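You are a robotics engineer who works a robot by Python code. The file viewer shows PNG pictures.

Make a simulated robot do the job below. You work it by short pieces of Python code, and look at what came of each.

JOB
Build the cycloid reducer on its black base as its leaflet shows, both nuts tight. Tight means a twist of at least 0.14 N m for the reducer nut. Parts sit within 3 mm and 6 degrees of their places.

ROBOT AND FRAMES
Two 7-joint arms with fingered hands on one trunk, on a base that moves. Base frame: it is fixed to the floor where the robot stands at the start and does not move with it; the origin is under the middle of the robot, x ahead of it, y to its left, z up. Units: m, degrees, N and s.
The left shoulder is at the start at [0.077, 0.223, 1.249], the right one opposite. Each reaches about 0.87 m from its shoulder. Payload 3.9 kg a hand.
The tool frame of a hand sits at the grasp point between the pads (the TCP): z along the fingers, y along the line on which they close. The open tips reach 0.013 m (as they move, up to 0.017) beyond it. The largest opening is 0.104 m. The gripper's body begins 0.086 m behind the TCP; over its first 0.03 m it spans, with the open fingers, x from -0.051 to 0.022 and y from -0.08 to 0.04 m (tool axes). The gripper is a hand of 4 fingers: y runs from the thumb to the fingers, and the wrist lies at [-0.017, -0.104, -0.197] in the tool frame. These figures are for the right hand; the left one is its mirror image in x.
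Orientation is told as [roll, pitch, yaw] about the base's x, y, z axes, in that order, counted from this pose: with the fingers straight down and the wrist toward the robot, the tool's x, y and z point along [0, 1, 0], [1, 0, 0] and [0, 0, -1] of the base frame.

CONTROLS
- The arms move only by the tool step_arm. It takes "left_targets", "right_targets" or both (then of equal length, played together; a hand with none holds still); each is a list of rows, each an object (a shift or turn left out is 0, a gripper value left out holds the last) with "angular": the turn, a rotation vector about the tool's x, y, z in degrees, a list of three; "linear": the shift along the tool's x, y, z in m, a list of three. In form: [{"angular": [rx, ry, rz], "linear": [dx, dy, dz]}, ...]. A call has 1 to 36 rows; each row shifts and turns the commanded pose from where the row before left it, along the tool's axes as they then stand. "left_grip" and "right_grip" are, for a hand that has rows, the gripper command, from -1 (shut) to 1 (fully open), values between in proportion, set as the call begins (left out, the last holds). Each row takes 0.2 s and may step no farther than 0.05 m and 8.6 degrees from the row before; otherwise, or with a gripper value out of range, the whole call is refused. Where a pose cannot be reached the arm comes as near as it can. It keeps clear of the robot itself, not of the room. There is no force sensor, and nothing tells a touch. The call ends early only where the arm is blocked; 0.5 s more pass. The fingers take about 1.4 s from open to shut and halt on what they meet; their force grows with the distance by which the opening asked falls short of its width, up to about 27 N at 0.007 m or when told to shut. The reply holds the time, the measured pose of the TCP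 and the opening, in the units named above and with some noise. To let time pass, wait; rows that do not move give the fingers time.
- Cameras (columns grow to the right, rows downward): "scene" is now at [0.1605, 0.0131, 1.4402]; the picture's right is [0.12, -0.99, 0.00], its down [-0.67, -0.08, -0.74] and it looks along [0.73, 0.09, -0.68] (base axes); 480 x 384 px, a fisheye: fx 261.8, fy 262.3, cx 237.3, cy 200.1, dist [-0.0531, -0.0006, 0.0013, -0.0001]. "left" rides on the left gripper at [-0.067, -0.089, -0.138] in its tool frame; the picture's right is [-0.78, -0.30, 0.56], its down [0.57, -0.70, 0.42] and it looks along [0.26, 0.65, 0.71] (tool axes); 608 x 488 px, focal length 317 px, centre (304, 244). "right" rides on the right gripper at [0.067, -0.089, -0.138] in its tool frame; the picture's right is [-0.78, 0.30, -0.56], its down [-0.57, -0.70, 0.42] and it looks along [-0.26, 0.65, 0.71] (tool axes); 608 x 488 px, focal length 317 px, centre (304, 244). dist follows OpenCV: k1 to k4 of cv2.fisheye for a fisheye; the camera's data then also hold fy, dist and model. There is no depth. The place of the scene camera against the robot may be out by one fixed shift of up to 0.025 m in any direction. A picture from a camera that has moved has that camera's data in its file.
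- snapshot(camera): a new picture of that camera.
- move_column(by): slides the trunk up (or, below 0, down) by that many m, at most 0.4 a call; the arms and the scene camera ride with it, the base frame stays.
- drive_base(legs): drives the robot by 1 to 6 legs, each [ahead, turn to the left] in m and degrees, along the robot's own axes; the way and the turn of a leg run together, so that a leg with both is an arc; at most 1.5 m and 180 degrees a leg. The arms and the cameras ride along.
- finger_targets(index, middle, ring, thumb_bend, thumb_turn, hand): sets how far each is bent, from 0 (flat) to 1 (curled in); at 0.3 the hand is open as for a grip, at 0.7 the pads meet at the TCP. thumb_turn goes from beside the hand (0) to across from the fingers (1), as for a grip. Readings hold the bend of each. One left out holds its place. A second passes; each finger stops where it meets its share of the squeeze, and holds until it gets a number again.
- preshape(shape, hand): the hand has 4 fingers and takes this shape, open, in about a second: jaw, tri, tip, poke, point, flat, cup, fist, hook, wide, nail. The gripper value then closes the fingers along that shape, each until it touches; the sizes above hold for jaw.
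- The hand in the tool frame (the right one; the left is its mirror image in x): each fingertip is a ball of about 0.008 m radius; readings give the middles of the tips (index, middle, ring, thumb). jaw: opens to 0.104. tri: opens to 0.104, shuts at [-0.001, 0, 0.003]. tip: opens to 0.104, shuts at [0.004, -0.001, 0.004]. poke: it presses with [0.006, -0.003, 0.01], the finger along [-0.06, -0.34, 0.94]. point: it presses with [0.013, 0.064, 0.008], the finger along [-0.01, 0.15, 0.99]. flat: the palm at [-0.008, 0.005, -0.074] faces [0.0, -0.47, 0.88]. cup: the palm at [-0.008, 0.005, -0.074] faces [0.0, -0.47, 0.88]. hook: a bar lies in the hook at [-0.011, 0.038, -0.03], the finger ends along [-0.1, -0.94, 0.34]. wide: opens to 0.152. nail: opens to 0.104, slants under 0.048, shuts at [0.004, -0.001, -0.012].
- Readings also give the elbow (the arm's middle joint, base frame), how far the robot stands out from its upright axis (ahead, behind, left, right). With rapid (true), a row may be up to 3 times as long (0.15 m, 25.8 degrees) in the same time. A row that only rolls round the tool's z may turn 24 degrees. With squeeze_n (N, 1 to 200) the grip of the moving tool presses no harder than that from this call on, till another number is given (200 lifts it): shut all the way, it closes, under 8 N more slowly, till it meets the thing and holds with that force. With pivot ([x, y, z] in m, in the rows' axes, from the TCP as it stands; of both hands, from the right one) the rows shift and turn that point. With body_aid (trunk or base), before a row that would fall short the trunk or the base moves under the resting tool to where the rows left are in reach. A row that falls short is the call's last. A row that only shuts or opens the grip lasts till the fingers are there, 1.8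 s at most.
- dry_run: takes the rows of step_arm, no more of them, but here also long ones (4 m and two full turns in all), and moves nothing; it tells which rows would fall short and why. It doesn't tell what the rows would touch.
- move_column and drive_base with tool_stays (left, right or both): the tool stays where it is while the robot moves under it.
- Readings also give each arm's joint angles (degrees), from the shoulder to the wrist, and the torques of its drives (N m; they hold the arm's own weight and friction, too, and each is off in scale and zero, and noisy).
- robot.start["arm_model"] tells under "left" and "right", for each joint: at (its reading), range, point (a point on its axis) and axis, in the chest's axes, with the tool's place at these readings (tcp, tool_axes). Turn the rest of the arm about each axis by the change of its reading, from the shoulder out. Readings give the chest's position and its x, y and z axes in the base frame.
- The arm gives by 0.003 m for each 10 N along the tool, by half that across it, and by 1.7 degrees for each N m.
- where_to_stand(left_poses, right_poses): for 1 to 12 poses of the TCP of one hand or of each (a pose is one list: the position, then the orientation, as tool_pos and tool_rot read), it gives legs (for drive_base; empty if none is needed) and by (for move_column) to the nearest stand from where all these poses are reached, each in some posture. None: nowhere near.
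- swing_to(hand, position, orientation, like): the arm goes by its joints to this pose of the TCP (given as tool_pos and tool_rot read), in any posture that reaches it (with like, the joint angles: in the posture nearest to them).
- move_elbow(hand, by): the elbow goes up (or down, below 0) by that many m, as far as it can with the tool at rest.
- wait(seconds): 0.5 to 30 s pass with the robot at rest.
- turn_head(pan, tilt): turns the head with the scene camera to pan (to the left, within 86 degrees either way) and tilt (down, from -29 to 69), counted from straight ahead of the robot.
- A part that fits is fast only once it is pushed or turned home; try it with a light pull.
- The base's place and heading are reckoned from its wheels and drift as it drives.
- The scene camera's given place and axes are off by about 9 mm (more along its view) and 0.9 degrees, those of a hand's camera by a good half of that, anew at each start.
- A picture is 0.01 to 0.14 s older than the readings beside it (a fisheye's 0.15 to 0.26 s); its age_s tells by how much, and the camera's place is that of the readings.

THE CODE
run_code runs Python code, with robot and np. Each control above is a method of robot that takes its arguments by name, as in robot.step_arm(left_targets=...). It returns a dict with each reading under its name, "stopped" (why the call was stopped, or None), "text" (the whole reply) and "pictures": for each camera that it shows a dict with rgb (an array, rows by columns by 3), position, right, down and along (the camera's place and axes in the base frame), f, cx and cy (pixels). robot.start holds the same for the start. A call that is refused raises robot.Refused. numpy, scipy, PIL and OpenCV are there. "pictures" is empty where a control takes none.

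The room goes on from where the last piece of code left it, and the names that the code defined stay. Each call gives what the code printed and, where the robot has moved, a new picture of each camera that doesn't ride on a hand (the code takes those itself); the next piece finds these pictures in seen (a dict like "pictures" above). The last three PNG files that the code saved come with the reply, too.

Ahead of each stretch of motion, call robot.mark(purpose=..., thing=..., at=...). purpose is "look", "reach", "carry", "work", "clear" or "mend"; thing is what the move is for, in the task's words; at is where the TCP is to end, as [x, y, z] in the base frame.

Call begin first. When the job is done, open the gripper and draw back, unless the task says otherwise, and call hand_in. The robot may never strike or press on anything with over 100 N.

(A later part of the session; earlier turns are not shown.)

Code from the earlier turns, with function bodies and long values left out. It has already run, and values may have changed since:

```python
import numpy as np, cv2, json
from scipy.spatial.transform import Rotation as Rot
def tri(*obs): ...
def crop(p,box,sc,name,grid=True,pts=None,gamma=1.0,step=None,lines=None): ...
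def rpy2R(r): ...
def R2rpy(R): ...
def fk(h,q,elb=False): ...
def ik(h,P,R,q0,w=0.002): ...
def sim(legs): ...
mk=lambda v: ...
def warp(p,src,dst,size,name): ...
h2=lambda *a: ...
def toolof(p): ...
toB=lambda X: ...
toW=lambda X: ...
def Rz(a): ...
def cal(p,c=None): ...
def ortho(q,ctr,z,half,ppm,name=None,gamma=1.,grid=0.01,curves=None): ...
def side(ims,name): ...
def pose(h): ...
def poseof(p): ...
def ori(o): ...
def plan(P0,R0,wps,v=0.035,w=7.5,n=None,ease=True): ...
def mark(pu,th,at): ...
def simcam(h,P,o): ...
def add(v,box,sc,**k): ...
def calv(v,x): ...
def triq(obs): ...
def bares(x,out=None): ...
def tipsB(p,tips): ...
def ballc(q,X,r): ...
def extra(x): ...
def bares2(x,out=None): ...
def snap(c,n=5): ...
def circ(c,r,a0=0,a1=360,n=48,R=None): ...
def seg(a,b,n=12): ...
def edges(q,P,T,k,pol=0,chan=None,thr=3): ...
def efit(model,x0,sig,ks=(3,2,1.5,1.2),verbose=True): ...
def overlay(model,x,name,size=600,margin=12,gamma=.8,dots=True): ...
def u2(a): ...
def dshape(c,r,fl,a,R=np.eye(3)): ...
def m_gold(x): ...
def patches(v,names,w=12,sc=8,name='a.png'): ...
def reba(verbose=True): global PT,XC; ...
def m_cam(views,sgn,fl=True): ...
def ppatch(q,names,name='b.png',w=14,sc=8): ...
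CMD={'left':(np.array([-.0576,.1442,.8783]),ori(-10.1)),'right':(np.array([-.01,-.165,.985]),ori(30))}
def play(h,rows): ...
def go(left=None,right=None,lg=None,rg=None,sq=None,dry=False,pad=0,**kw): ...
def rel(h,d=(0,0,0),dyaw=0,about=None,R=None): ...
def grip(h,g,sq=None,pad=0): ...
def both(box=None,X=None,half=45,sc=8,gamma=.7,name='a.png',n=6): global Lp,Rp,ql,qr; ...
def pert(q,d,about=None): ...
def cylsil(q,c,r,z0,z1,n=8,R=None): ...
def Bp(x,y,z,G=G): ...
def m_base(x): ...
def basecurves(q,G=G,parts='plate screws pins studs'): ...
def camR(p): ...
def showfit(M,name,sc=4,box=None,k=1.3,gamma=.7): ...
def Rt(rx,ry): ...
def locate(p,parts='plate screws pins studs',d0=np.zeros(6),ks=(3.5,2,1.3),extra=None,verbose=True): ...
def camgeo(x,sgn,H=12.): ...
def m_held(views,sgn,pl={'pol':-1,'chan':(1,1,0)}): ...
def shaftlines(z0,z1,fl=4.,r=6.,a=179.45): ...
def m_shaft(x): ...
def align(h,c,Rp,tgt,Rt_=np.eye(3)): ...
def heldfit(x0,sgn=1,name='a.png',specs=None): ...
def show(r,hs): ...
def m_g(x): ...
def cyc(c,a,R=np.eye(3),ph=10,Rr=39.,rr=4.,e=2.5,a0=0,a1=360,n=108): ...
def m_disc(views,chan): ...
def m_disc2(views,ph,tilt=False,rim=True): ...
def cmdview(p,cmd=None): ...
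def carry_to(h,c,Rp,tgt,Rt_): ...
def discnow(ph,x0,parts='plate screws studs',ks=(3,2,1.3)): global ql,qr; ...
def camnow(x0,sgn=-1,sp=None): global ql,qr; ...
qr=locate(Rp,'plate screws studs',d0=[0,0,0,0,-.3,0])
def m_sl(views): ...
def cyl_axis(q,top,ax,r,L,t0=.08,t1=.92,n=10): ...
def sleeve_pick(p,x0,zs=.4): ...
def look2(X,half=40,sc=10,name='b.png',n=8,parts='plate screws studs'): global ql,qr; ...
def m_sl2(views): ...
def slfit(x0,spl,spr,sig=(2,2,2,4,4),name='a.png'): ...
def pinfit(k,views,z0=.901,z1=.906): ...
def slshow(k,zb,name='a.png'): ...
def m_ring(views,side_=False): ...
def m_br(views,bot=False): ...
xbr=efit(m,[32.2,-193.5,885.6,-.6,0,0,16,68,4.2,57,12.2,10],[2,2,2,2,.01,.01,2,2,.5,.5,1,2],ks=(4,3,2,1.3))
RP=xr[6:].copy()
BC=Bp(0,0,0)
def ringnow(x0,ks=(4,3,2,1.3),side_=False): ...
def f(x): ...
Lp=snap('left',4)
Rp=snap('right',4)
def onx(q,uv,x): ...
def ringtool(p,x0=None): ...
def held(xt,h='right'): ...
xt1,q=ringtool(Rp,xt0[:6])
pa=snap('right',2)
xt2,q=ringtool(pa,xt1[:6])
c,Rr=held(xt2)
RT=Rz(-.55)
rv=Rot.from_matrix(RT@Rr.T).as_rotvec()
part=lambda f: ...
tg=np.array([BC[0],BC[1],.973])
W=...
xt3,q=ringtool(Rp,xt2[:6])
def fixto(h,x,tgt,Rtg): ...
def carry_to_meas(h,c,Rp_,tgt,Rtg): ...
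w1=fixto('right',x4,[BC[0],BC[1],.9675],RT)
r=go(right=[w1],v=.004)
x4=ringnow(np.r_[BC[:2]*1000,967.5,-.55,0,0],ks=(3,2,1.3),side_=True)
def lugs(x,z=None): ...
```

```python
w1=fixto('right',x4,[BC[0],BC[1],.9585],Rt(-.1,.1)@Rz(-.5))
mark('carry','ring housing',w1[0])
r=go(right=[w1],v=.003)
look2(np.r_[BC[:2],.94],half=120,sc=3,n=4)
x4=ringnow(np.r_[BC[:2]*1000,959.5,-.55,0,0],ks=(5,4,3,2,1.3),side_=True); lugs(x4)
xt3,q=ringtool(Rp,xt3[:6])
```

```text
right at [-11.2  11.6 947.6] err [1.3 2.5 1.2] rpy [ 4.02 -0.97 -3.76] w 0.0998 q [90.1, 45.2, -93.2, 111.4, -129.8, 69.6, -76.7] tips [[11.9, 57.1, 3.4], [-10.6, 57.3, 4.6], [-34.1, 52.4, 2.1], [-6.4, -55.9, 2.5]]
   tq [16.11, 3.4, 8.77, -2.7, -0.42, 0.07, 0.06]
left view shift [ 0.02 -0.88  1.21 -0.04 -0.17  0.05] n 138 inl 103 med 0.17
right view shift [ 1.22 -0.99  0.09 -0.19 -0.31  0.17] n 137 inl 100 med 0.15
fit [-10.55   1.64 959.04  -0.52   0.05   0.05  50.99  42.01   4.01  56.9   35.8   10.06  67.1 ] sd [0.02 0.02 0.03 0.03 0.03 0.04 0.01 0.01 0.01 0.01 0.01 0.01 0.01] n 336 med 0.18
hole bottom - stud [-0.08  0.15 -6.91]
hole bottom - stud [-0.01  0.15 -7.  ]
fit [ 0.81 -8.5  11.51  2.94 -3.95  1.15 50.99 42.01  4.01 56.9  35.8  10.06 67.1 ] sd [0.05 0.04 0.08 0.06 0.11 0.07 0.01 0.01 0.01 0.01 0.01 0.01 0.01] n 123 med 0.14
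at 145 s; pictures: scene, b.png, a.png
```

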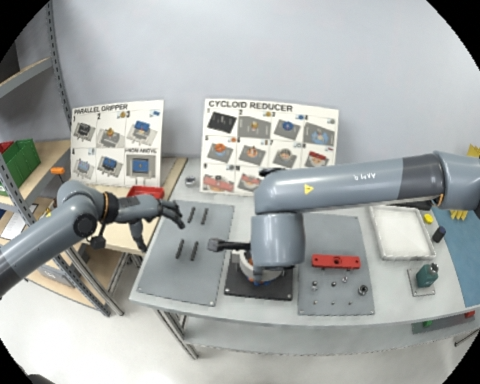

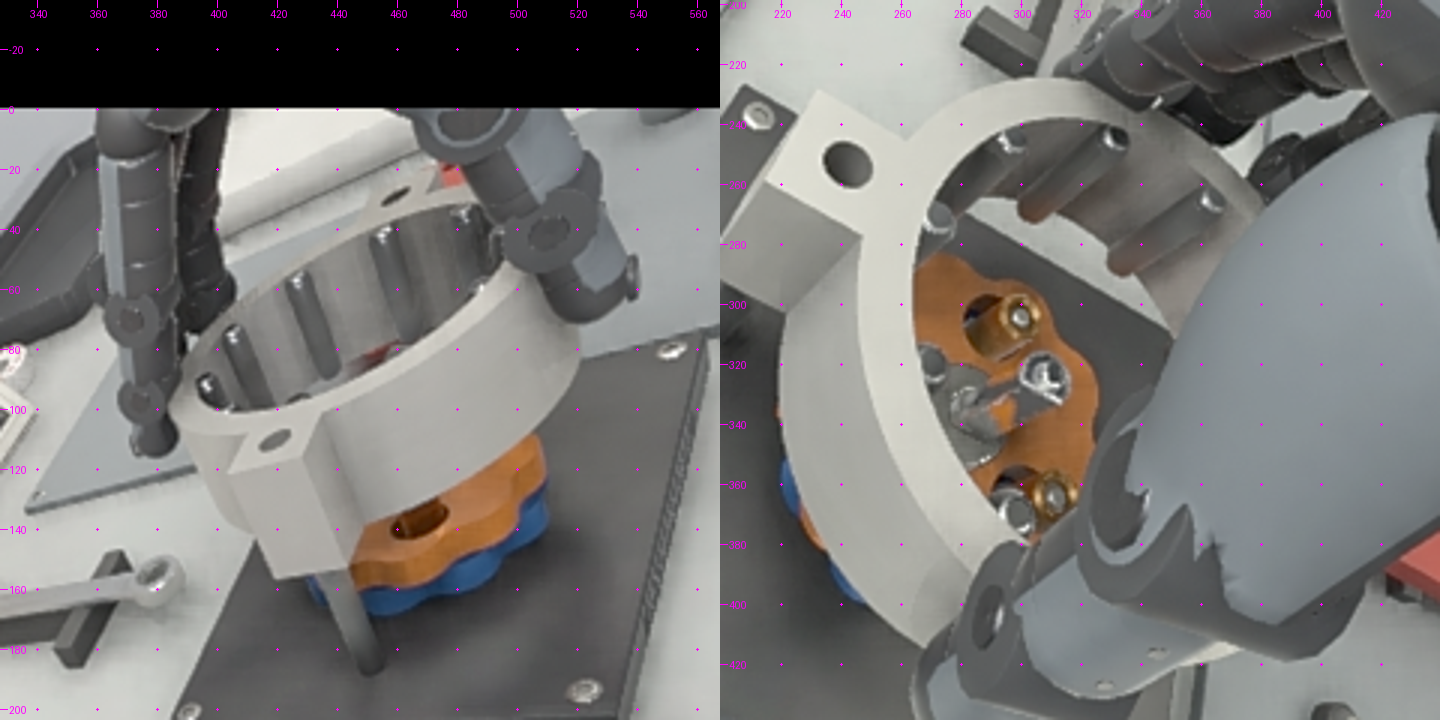

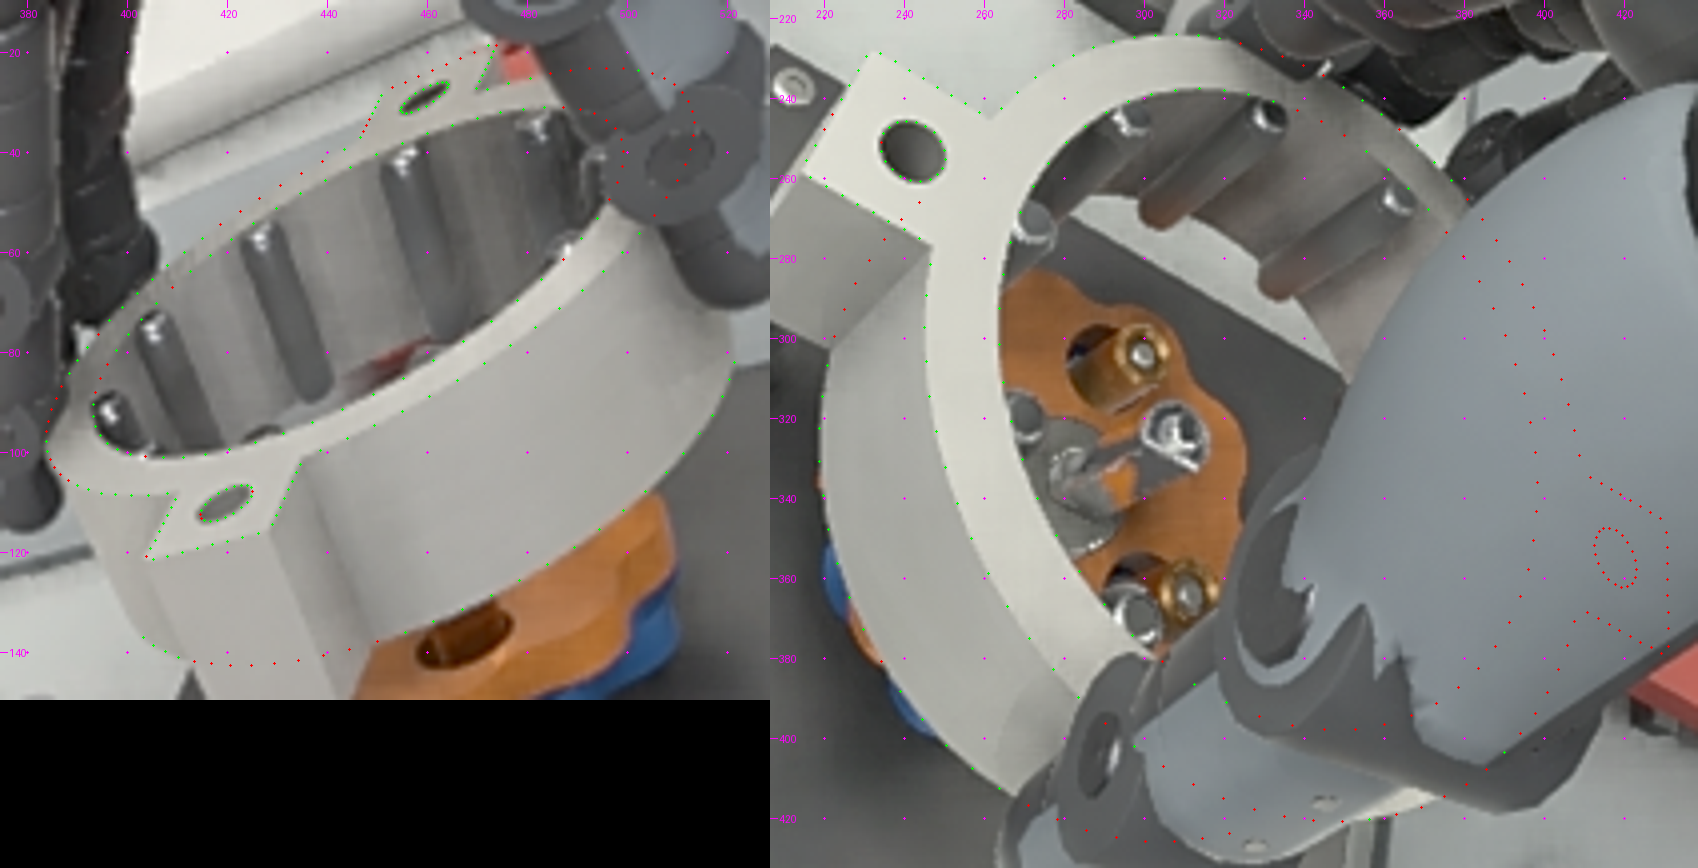

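```python
w0=rel('right',(0,0,-20)); w1=rel('right',(0,0,-29))
mark('carry','ring housing',w1[0])
r=go(right=[w0,w1],v=.005)
look2(np.r_[BC[:2],.915],half=120,sc=3,n=4)
x4=ringnow(np.r_[BC[:2]*1000,930,-.55,0,0],ks=(5,4,3,2,1.3),side_=True); lugs(x4)
xt3,q=ringtool(Rp,xt3[:6])
```

```text
right at [-12.2  12.2 918.9] err [0.3 3.1 1.5] rpy [ 3.9  -0.92 -3.63] w 0.0998 q [87.6, 42.9, -95.0, 109.6, -133.6, 68.6, -74.8] tips [[11.9, 57.1, 3.4], [-10.6, 57.3, 4.6], [-34.1, 52.4, 2.1], [-6.3, -55.8, 1.7]]
   tq [15.86, 3.04, 8.65, -2.02, 0.03, -0.03, -0.02]
left view shift [-0.03 -0.51  1.6  -0.12  0.02 -0.1 ] n 136 inl 101 med 0.17
right view shift [-0.13 -1.66  0.59  0.76 -0.36  0.02] n 96 inl 67 med 0.15
fit [-10.22   1.13 928.64  -0.77  -1.42   0.65  51.01  41.99   4.    56.9   35.8   10.06  67.1 ] sd [0.04 0.04 0.04 0.04 0.04 0.05 0.01 0.01 0.01 0.01 0.01 0.01 0.01] n 314 med 0.33
hole bottom - stud [  0.12  -1.3  -38.76]
hole bottom - stud [ -0.31  -1.26 -35.92]
fit [ 0.78 -8.16 11.35  2.83 -5.09  1.33 50.99 42.    4.01 56.9  35.8  10.06 67.1 ] sd [0.05 0.04 0.08 0.07 0.12 0.07 0.01 0.01 0.01 0.01 0.01 0.01 0.01] n 123 med 0.15
at 146 s; pictures: scene, b.png, a.png
```

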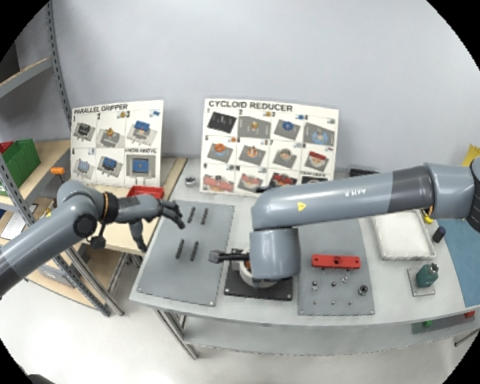

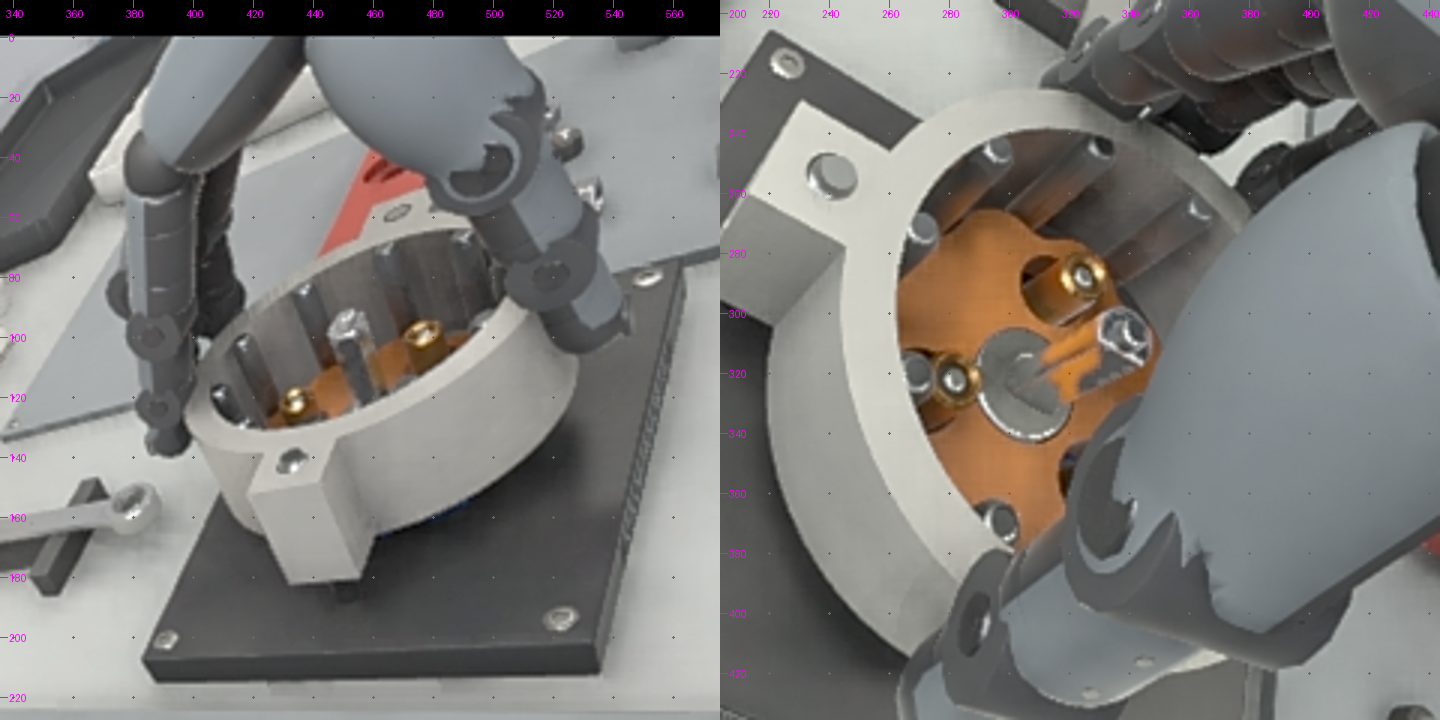

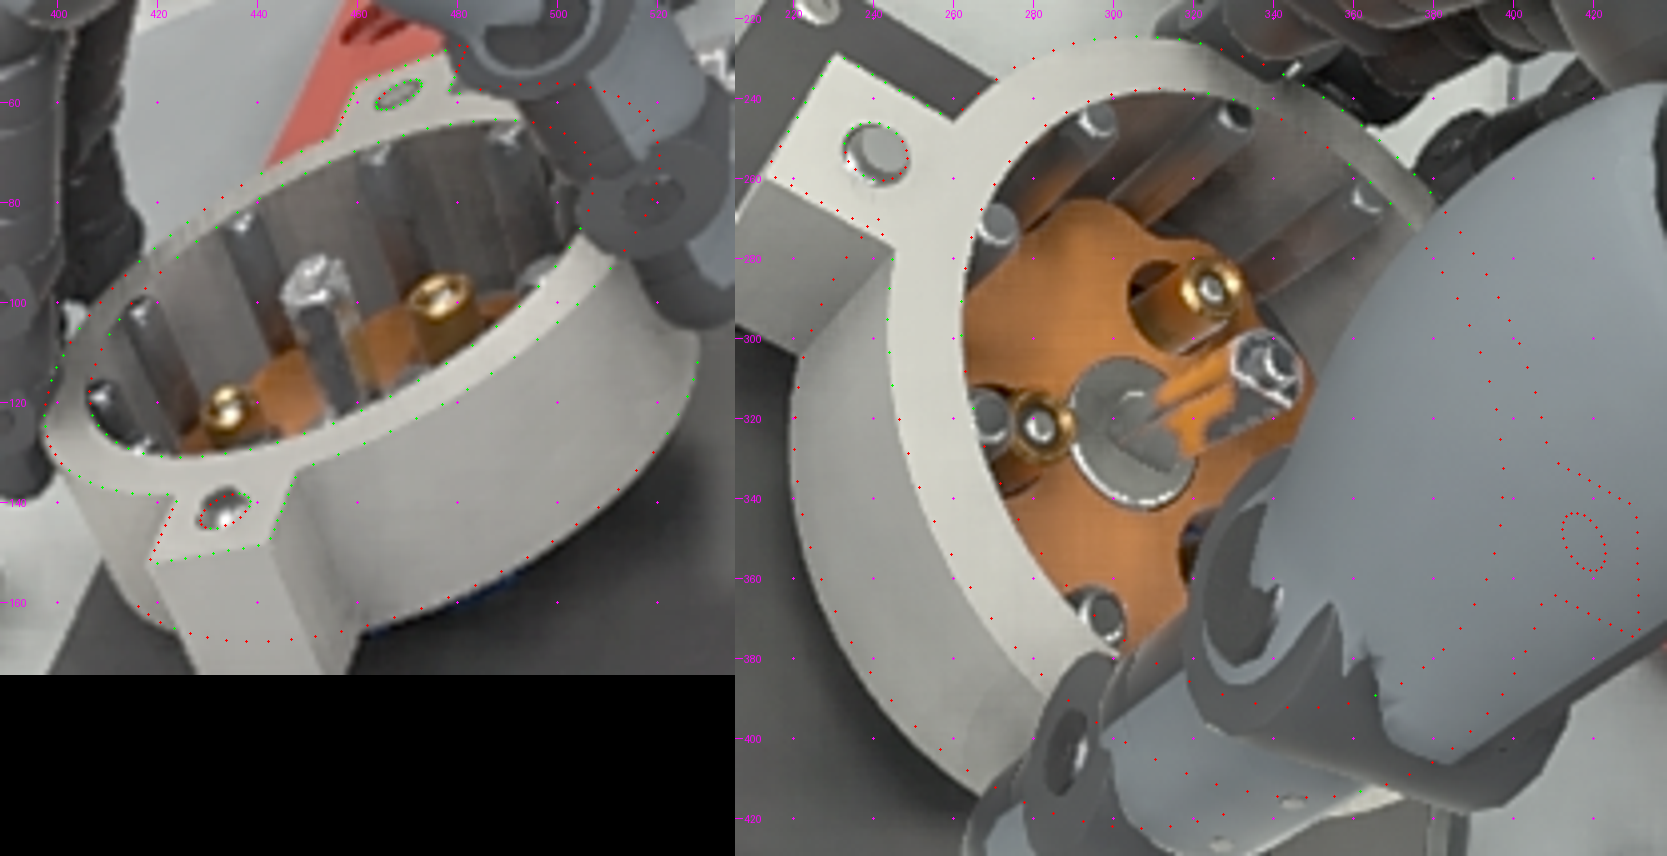

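```python
cc=np.r_[BC[:2],.929]
w1=rel('right',(0,0,-18.3),R=Rt(.9,-.2),about=cc)
mark('carry','ring housing',w1[0])
r=go(right=[w1],v=.004)
both(X=np.r_[BC[:2],.9],half=120,sc=3,n=6,name='b.png')
ql=locate(Lp,'plate screws',d0=[0,-.9,1.2,0,-.17,0.05],ks=(2,1.3))
xl=efit(m_ring([ql],True),np.r_[BC[:2]*1000,911,-.55,0,0,RP],[3,3,3,2,2,2]+[.01]*7,ks=(4,3,2,1.3))
showfit(m_ring([ql],True)(xl),'a.png',7)
xt3,q=ringtool(Rp,xt3[:6])
```

```text
right at [-11.3  11.6 900.7] err [1.1 2.3 1.5] rpy [ 4.81 -1.27 -3.73] w 0.0997 q [85.8, 42.1, -96.0, 108.9, -136.6, 67.4, -73.0] tips [[11.9, 57.1, 3.4], [-10.6, 57.3, 4.6], [-34.1, 52.4, 2.1], [-6.3, -55.8, 1.7]]
   tq [14.78, 4.63, 7.54, -0.51, 0.12, 0.37, -0.11]
left view shift [ 0.04 -0.82  1.36 -0.04 -0.06  0.05] n 111 inl 87 med 0.17
fit [-11.09   2.86 912.49  -0.45  -0.16  -0.09  51.    42.     4.    56.9   35.8   10.06  67.1 ] sd [0.11 0.22 0.16 0.05 0.05 0.07 0.01 0.01 0.01 0.01 0.01 0.01 0.01] n 201 med 0.12
fit [ 0.78 -8.18 11.06  2.97 -5.11  1.35 50.99 42.    4.01 56.9  35.8  10.06 67.1 ] sd [0.05 0.04 0.09 0.07 0.12 0.07 0.01 0.01 0.01 0.01 0.01 0.01 0.01] n 118 med 0.15
at 148 s; pictures: scene, b.png, a.png
```

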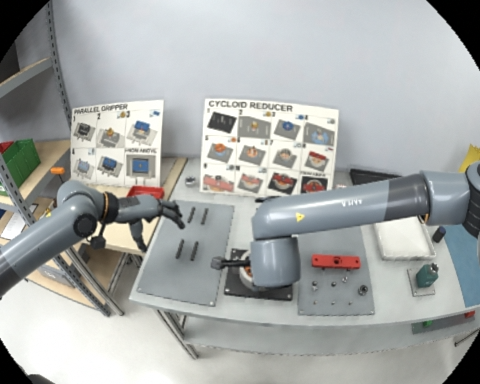

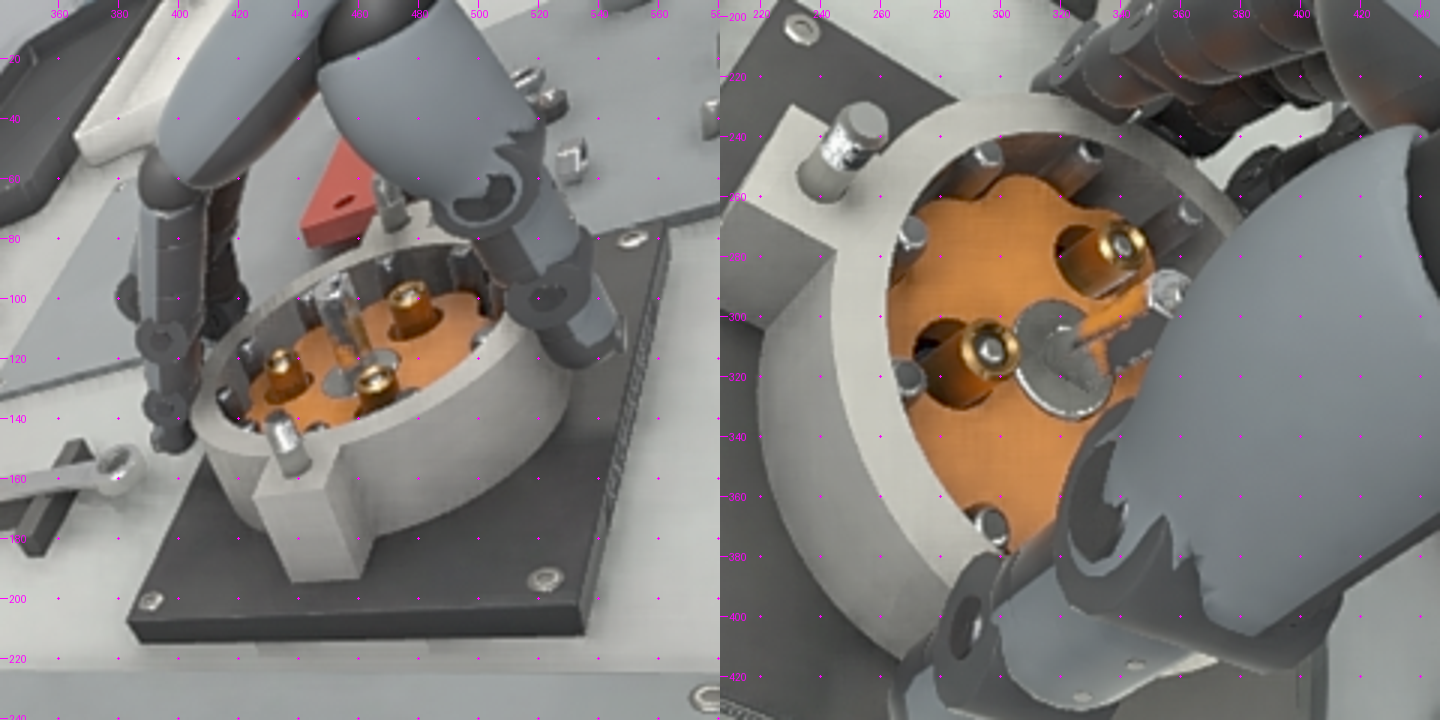

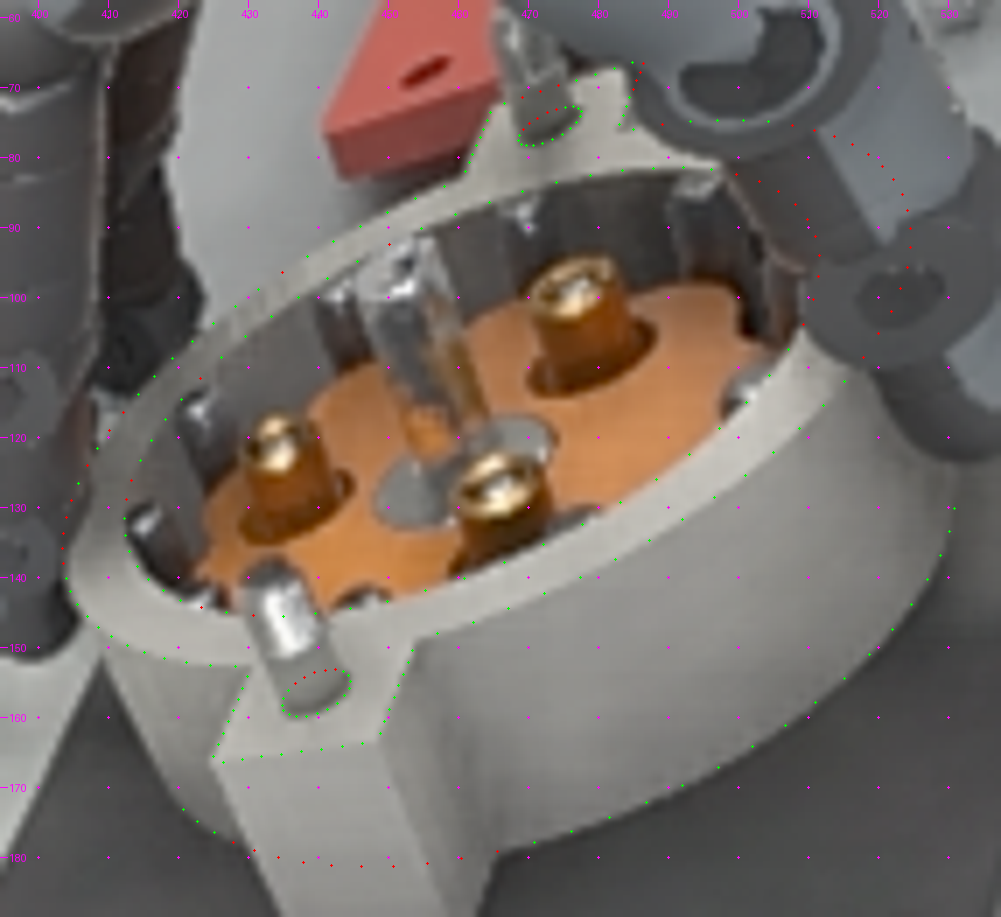

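```python
P0=CMD['right'][0]
mark('clear','ring housing',P0+[0,0,.05])
r=grip('right',.62)
Pb=np.array([.032,-.1935,.885])
mark('reach','red bridge',Pb+[0,0,.045])
r=go(right=[(P0+[0,0,.03],CMD['right'][1]),(P0+[.004,-.012,.058],[2,0,-2]),([.022,-.13,.955],-.6),(Pb+[0,0,.045],-.6)],v=.04)
r=robot.preshape(shape='tri',hand='right'); show(r,['right'])
both(X=np.array([.02,-.19,.886]),half=130,sc=3,n=6,name='b.png')
qc=cmdview(Rp)
xb=efit(m_br([qc],True),xbr,[3,3,2,2,.3,.3]+[.01]*6,ks=(4,3,2,1.3))
showfit(m_br([qc],True)(xb),'a.png',4)
ql=locate(Lp,'plate screws',d0=[0,-.9,1.2,0,-.17,0.05],ks=(2,1.3))
xl=efit(m_ring([ql],True),np.r_[BC[:2]*1000,911,-.55,0,0,RP],[.3,.3,3,2,2,2]+[.01]*7,ks=(4,3,2,1.3))
```

```text
right at [-11.5  11.9 901.3] err [1.  2.6 2.1] rpy [ 4.76 -1.37 -3.81] w 0.1018 q [85.8, 42.0, -96.0, 108.9, -136.6, 67.5, -72.9] tips [[11.9, 58.6, 1.7], [-11.4, 59.8, 3.6], [-34.7, 53.9, 1.9], [-6.4, -58.2, 0.9]]
   tq [12.8, 2.02, 5.91, -0.37, 0.79, 0.08, -0.02]
right at [  32.8 -191.5  931.7] err [0.8 2.  1.7] rpy [-0.   -0.19 -0.41] w 0.1241 q [85.8, 77.1, -101.0, 114.0, -128.1, 46.9, -103.1] tips [[12.6, 68.0, -3.2], [-10.7, 69.9, -2.2], [-35.7, 68.9, -5.2], [0.3, -70.1, -3.6]]
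   tq [12.66, 4.41, 6.78, -1.97, 0.2, -0.15, -0.02]
right at [  32.6 -191.8  931.7] err [0.6 1.7 1.7] rpy [ 0.   -0.2  -0.46] w 0.1004 q [85.9, 77.1, -101.0, 114.0, -128.1, 47.0, -103.1] tips [[11.7, 57.9, 3.8], [-11.0, 59.5, 4.2], [-29.9, -5.1, -50.8], [0.0, -60.6, 1.1]]
   tq [12.78, 2.75, 6.92, -2.49, 0.33, -0.31, 0.0]
fit [  32.57 -195.09  883.24   -0.87   -0.41    0.41   17.05   66.78    4.03   56.75   13.19    9.82] sd [0.06 0.04 0.14 0.07 0.14 0.15 0.01 0.01 0.01 0.01 0.01 0.01] n 161 med 0.1
left view shift [ 0.13 -0.71  1.3  -0.02  0.07 -0.13] n 116 inl 87 med 0.16
fit [-10.77   2.23 911.75  -0.84   0.11  -0.09  51.    42.     4.    56.9   35.8   10.06  67.1 ] sd [0.06 0.15 0.11 0.05 0.04 0.06 0.01 0.01 0.01 0.01 0.01 0.01 0.01] n 225 med 0.11
at 152 s; pictures: scene, b.png, a.png
```

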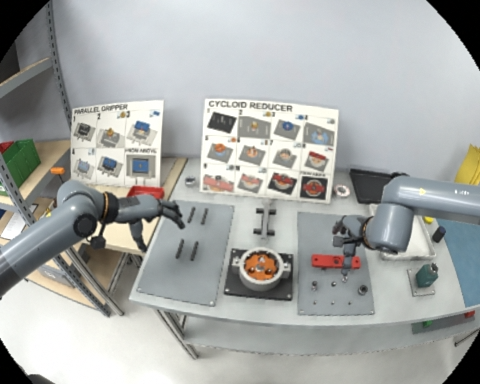

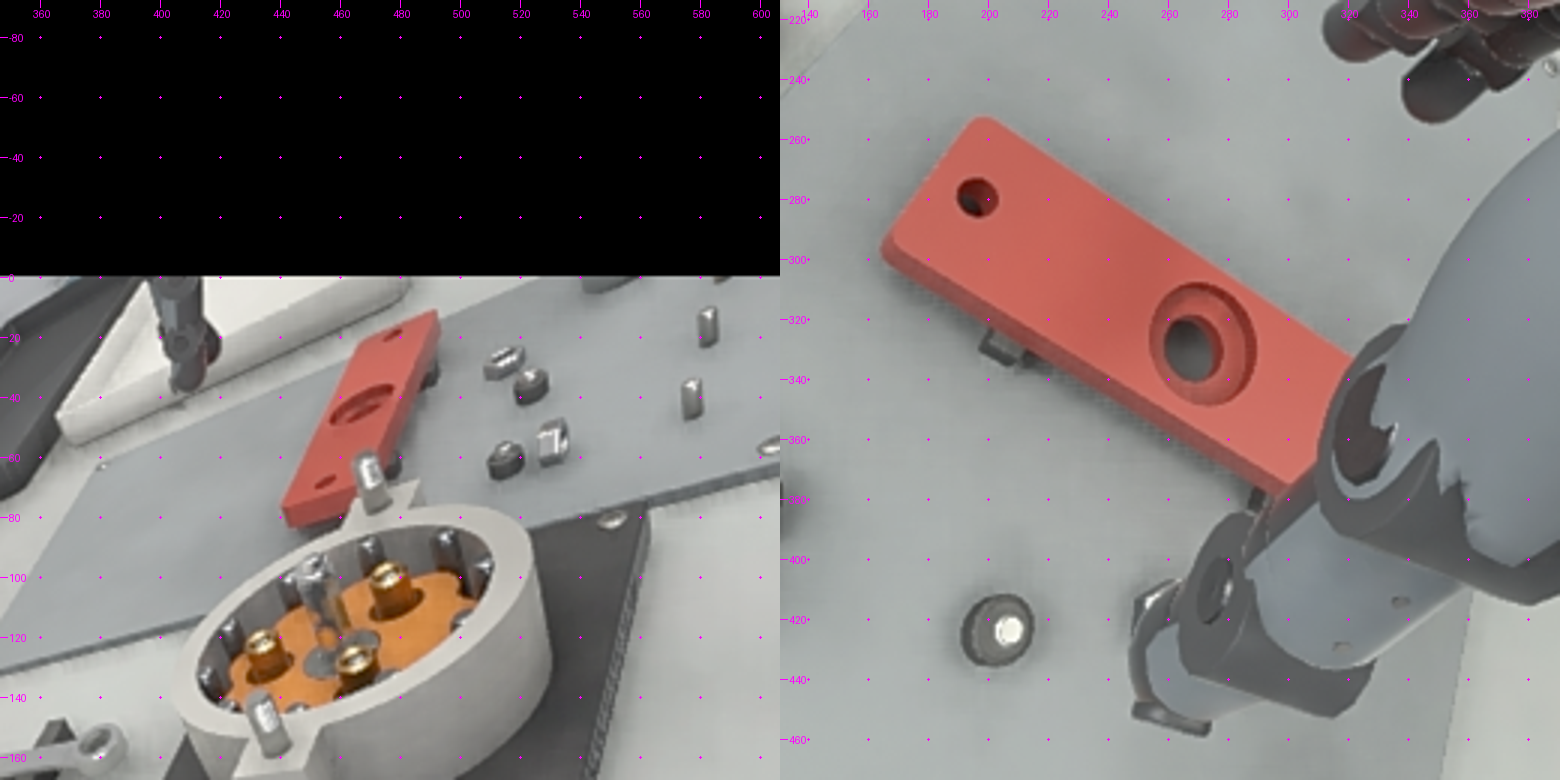

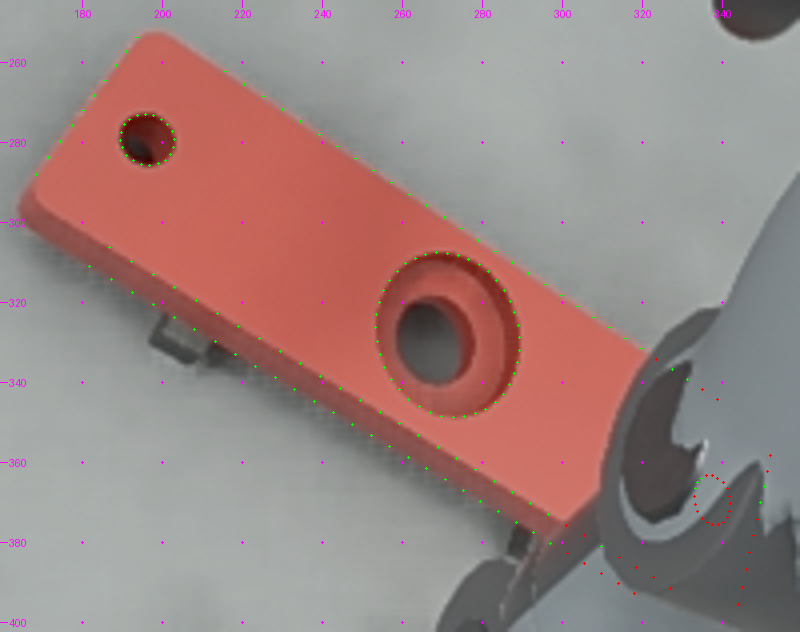

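```python
Pb=np.array([.0325,-.1948,.8828])
mark('reach','red bridge',Pb)
r=go(right=[(Pb+[0,0,.02],-.8),(Pb,-.8)],rg=0.0,n=6)
pa=snap('right',3); qc=cmdview(pa)
xb=efit(m_br([qc],True),xb,[3,3,2,2,.3,.3]+[.01]*6,ks=(4,3,2,1.3))
showfit(m_br([qc],True)(xb),'a.png',4)
crop(snap('left',3),(400,0,560,110),7,'b.png',gamma=.7)
```

```text
right at [  31.7 -193.4  883.2] err [-0.8  1.4  0.4] rpy [ 0.08  0.02 -0.92] w 0.0516 q [82.3, 72.1, -103.5, 110.5, -135.3, 44.9, -96.5] tips [[10.7, 33.5, 4.3], [-10.5, 32.8, 4.4], [-29.3, -6.7, -54.8], [-0.4, -35.1, 2.7]]
   tq [13.41, 3.91, 7.19, -1.28, 0.19, -0.13, -0.14]
fit [  32.63 -194.29  884.83   -0.62   -0.5     0.21   17.05   66.78    4.03   56.75   13.19    9.82] sd [0.06 0.04 0.09 0.11 0.16 0.12 0.01 0.01 0.01 0.01 0.01 0.01] n 132 med 0.12
at 154 s; pictures: scene, a.png, b.png
```

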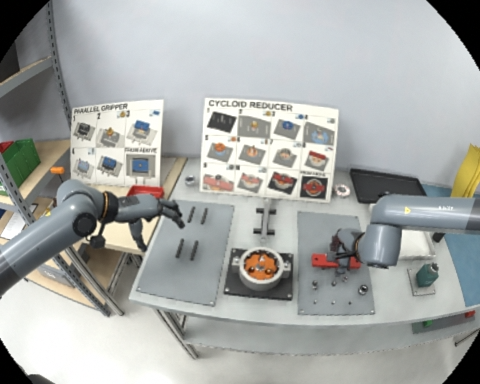

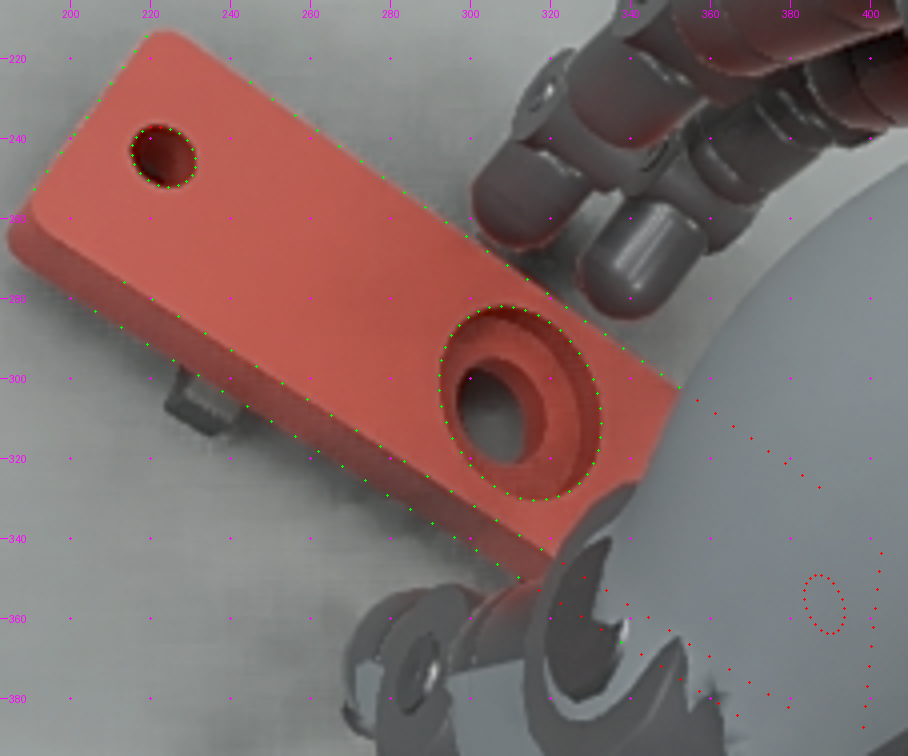

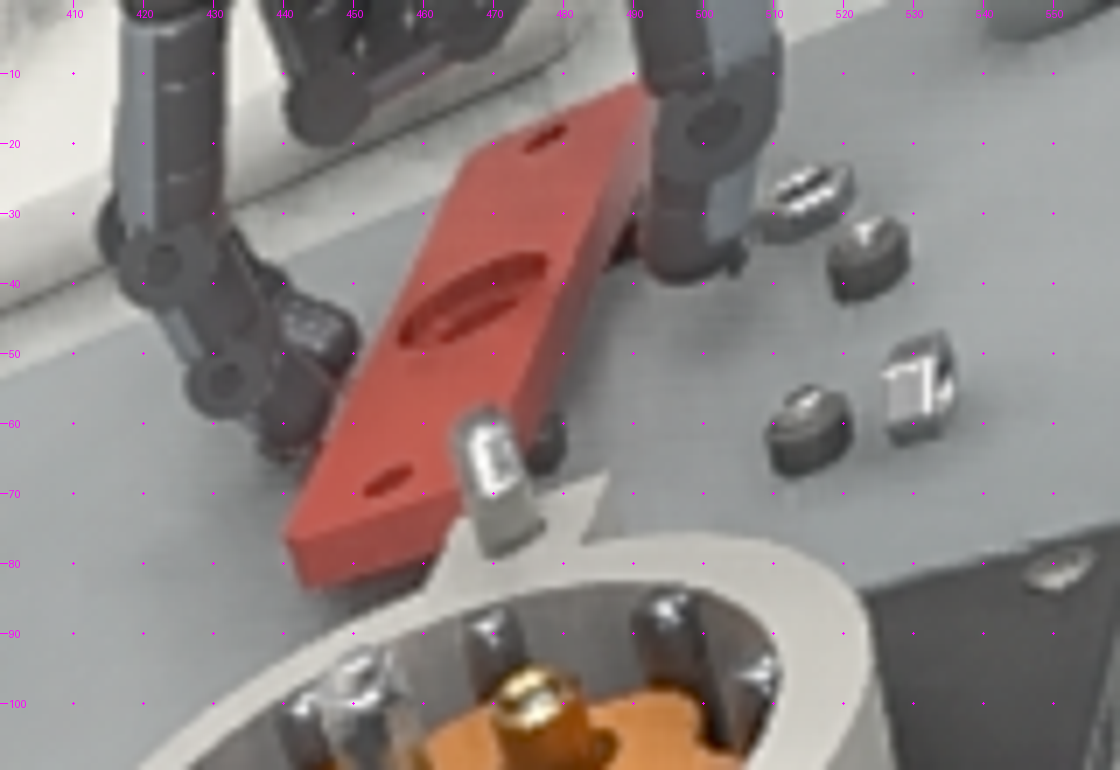

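```python
r=grip('right',-1,pad=2)
def brtool(p,x0):
    q=cmdview(p,(np.zeros(3),ori(0)))
    return efit(m_br([q],True),np.r_[x0[:6],xbr[6:]],[3,3,3,2,2,2]+[.01]*6,ks=(5,4,3,2,1.3)),q
bt0,q=brtool(snap('right',2),[0,.5,2,0,0,0])
w1=rel('right',(0,0,25))
mark('carry','red bridge',np.r_[BC[:2],.945])
r=go(right=[w1],v=.012)
bt1,q=brtool(snap('right',2),bt0); showfit(m_br([q],True)(bt1),'a.png',4)
```

```text
right at [  31.8 -193.4  883.2] err [-0.7  1.4  0.4] rpy [ 0.08 -0.01 -0.9 ] w 0.0271 q [82.3, 72.1, -103.5, 110.5, -135.3, 44.9, -96.5] tips [[9.8, 21.8, 4.5], [-10.5, 21.3, 4.0], [-29.8, -6.8, -61.8], [-0.5, -22.9, 1.7]]
   tq [13.34, 3.91, 6.73, -2.02, 0.29, -0.16, -0.01]
fit [-1.89 -0.5   1.86  0.73 -0.48  0.66 17.06 66.78  4.03 56.75 13.18  9.83] sd [0.07 0.04 0.1  0.12 0.19 0.15 0.01 0.01 0.01 0.01 0.01 0.01] n 126 med 0.13
right at [  34.1 -193.2  908.2] err [1.6 1.6 0.4] rpy [-0.04 -0.05 -0.96] w 0.0266 q [85.0, 74.7, -102.9, 112.3, -131.3, 45.8, -99.8] tips [[8.9, 22.0, 4.1], [-10.5, 21.3, 4.0], [-29.9, -4.8, -64.6], [0.2, -23.0, 2.5]]
   tq [13.05, 3.61, 6.73, -1.94, 0.29, -0.25, -0.12]
fit [-1.94 -0.2   1.72 -0.54 -0.49  0.91 17.06 66.78  4.03 56.75 13.19  9.83] sd [0.07 0.03 0.1  0.12 0.2  0.15 0.01 0.01 0.01 0.01 0.01 0.01] n 125 med 0.13
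at 157 s; pictures: scene, a.png
```

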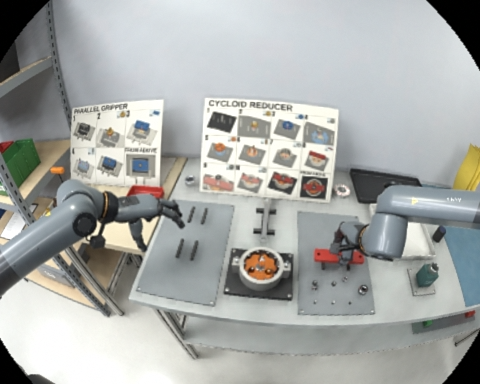

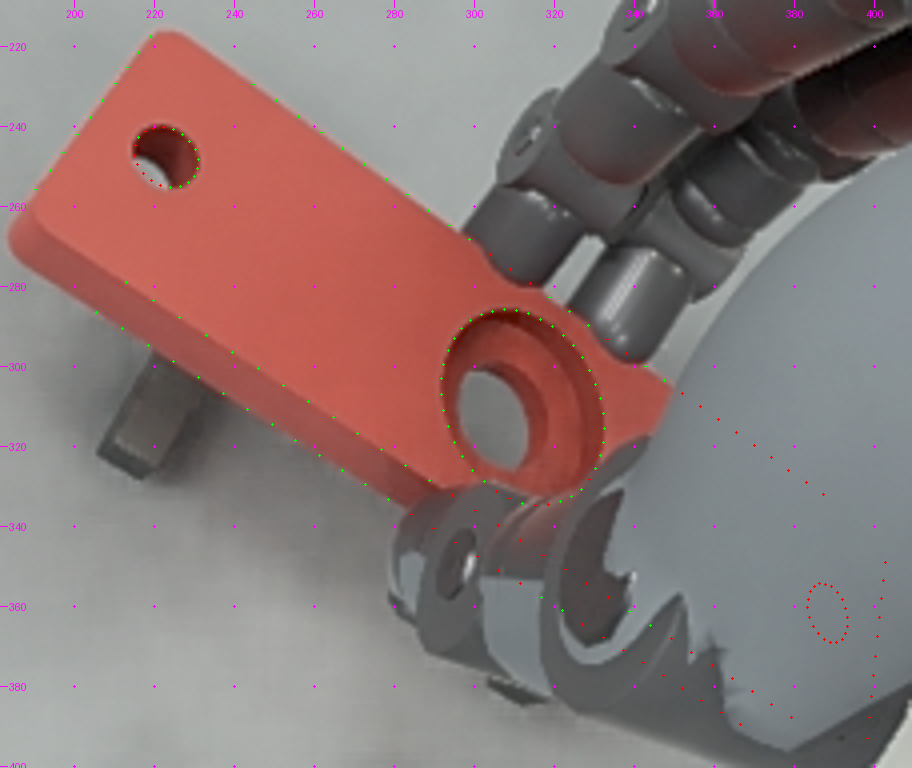

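```python
c,Rr=held(bt1); print(c)
tg=np.r_[BC[0]-.001,BC[1]-.0015,.9455]
W=[carry_to('right',c,Rr,[.028,-.182,.938],RT),carry_to('right',c,Rr,[.012,-.115,.951],RT),carry_to('right',c,Rr,tg,RT)]
mark('carry','red bridge',W[-1][0])
r=go(right=W,v=.028)
def brnow(x0,ks=(4,3,2,1.3),parts='plate screws studs'):
    global ql,qr
    both(X=np.array(x0[:3])/1000-[0,0,.012],half=120,sc=3,n=6,name='b.png')
    ql=locR(Lp,[0,-.9,1.2,0,-.17,0.05]); qr=locR(Rp,[.7,-.8,0,0,-.2,.1])
    m=m_br([ql,qr],True);x=efit(m,np.r_[x0[:6],xbr[6:]],[3,3,3,2,2,2]+[.01]*6,ks=ks)
    side([showfit([k for k in m(x) if k[0] is q],None,s) for q,s in((ql,5),(qr,4))],'a.png');return x
XR=np.r_[BC[:2]*1000,911.3,-.55,0,0,RP]
def ringcurves(q):
    M=m_ring([q],True)(XR); return [(nm,c,o) for (nm,c,o) in M]
def locR(p,d0,parts='plate screws'):
    return locate(p,parts,d0=d0,ks=(4,3,2,1.3),extra=ringcurves)
xb=brnow(np.r_[BC[:2]*1000,946.5,-.55,0,0],ks=(5,4,3,2,1.3))
bt1,q=brtool(Rp,bt1)
```

```text
[ 0.0306 -0.195   0.9095]
right at [ -9.9   2.4 944.9] err [-0.4  2.2  1.1] rpy [ 0.6  -0.85 -0.2 ] w 0.0266 q [90.3, 45.9, -93.7, 111.1, -129.3, 69.1, -82.1] tips [[8.9, 22.0, 4.1], [-10.5, 21.3, 4.0], [-29.9, -4.8, -64.6], [0.2, -23.0, 2.5]]
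   tq [14.0, 4.15, 7.15, -1.81, -0.11, -0.1, -0.04]
left view shift [ 0.2  -0.55  1.31 -0.1   0.04 -0.02] n 271 inl 203 med 0.19
right view shift [ 1.47 -0.13 -0.66 -0.1  -0.01  0.13] n 224 inl 175 med 0.17
fit [-10.57   2.42 946.27  -0.47   0.59   0.02  17.06  66.78   4.02  56.75  13.18   9.83] sd [0.03 0.03 0.04 0.04 0.04 0.12 0.01 0.01 0.01 0.01 0.01 0.01] n 291 med 0.17
fit [-2.1   0.01  2.01 -0.86 -0.82  1.06 17.06 66.78  4.03 56.75 13.18  9.82] sd [0.07 0.04 0.1  0.13 0.2  0.15 0.01 0.01 0.01 0.01 0.01 0.01] n 126 med 0.17
at 159 s; pictures: scene, b.png, a.png
```

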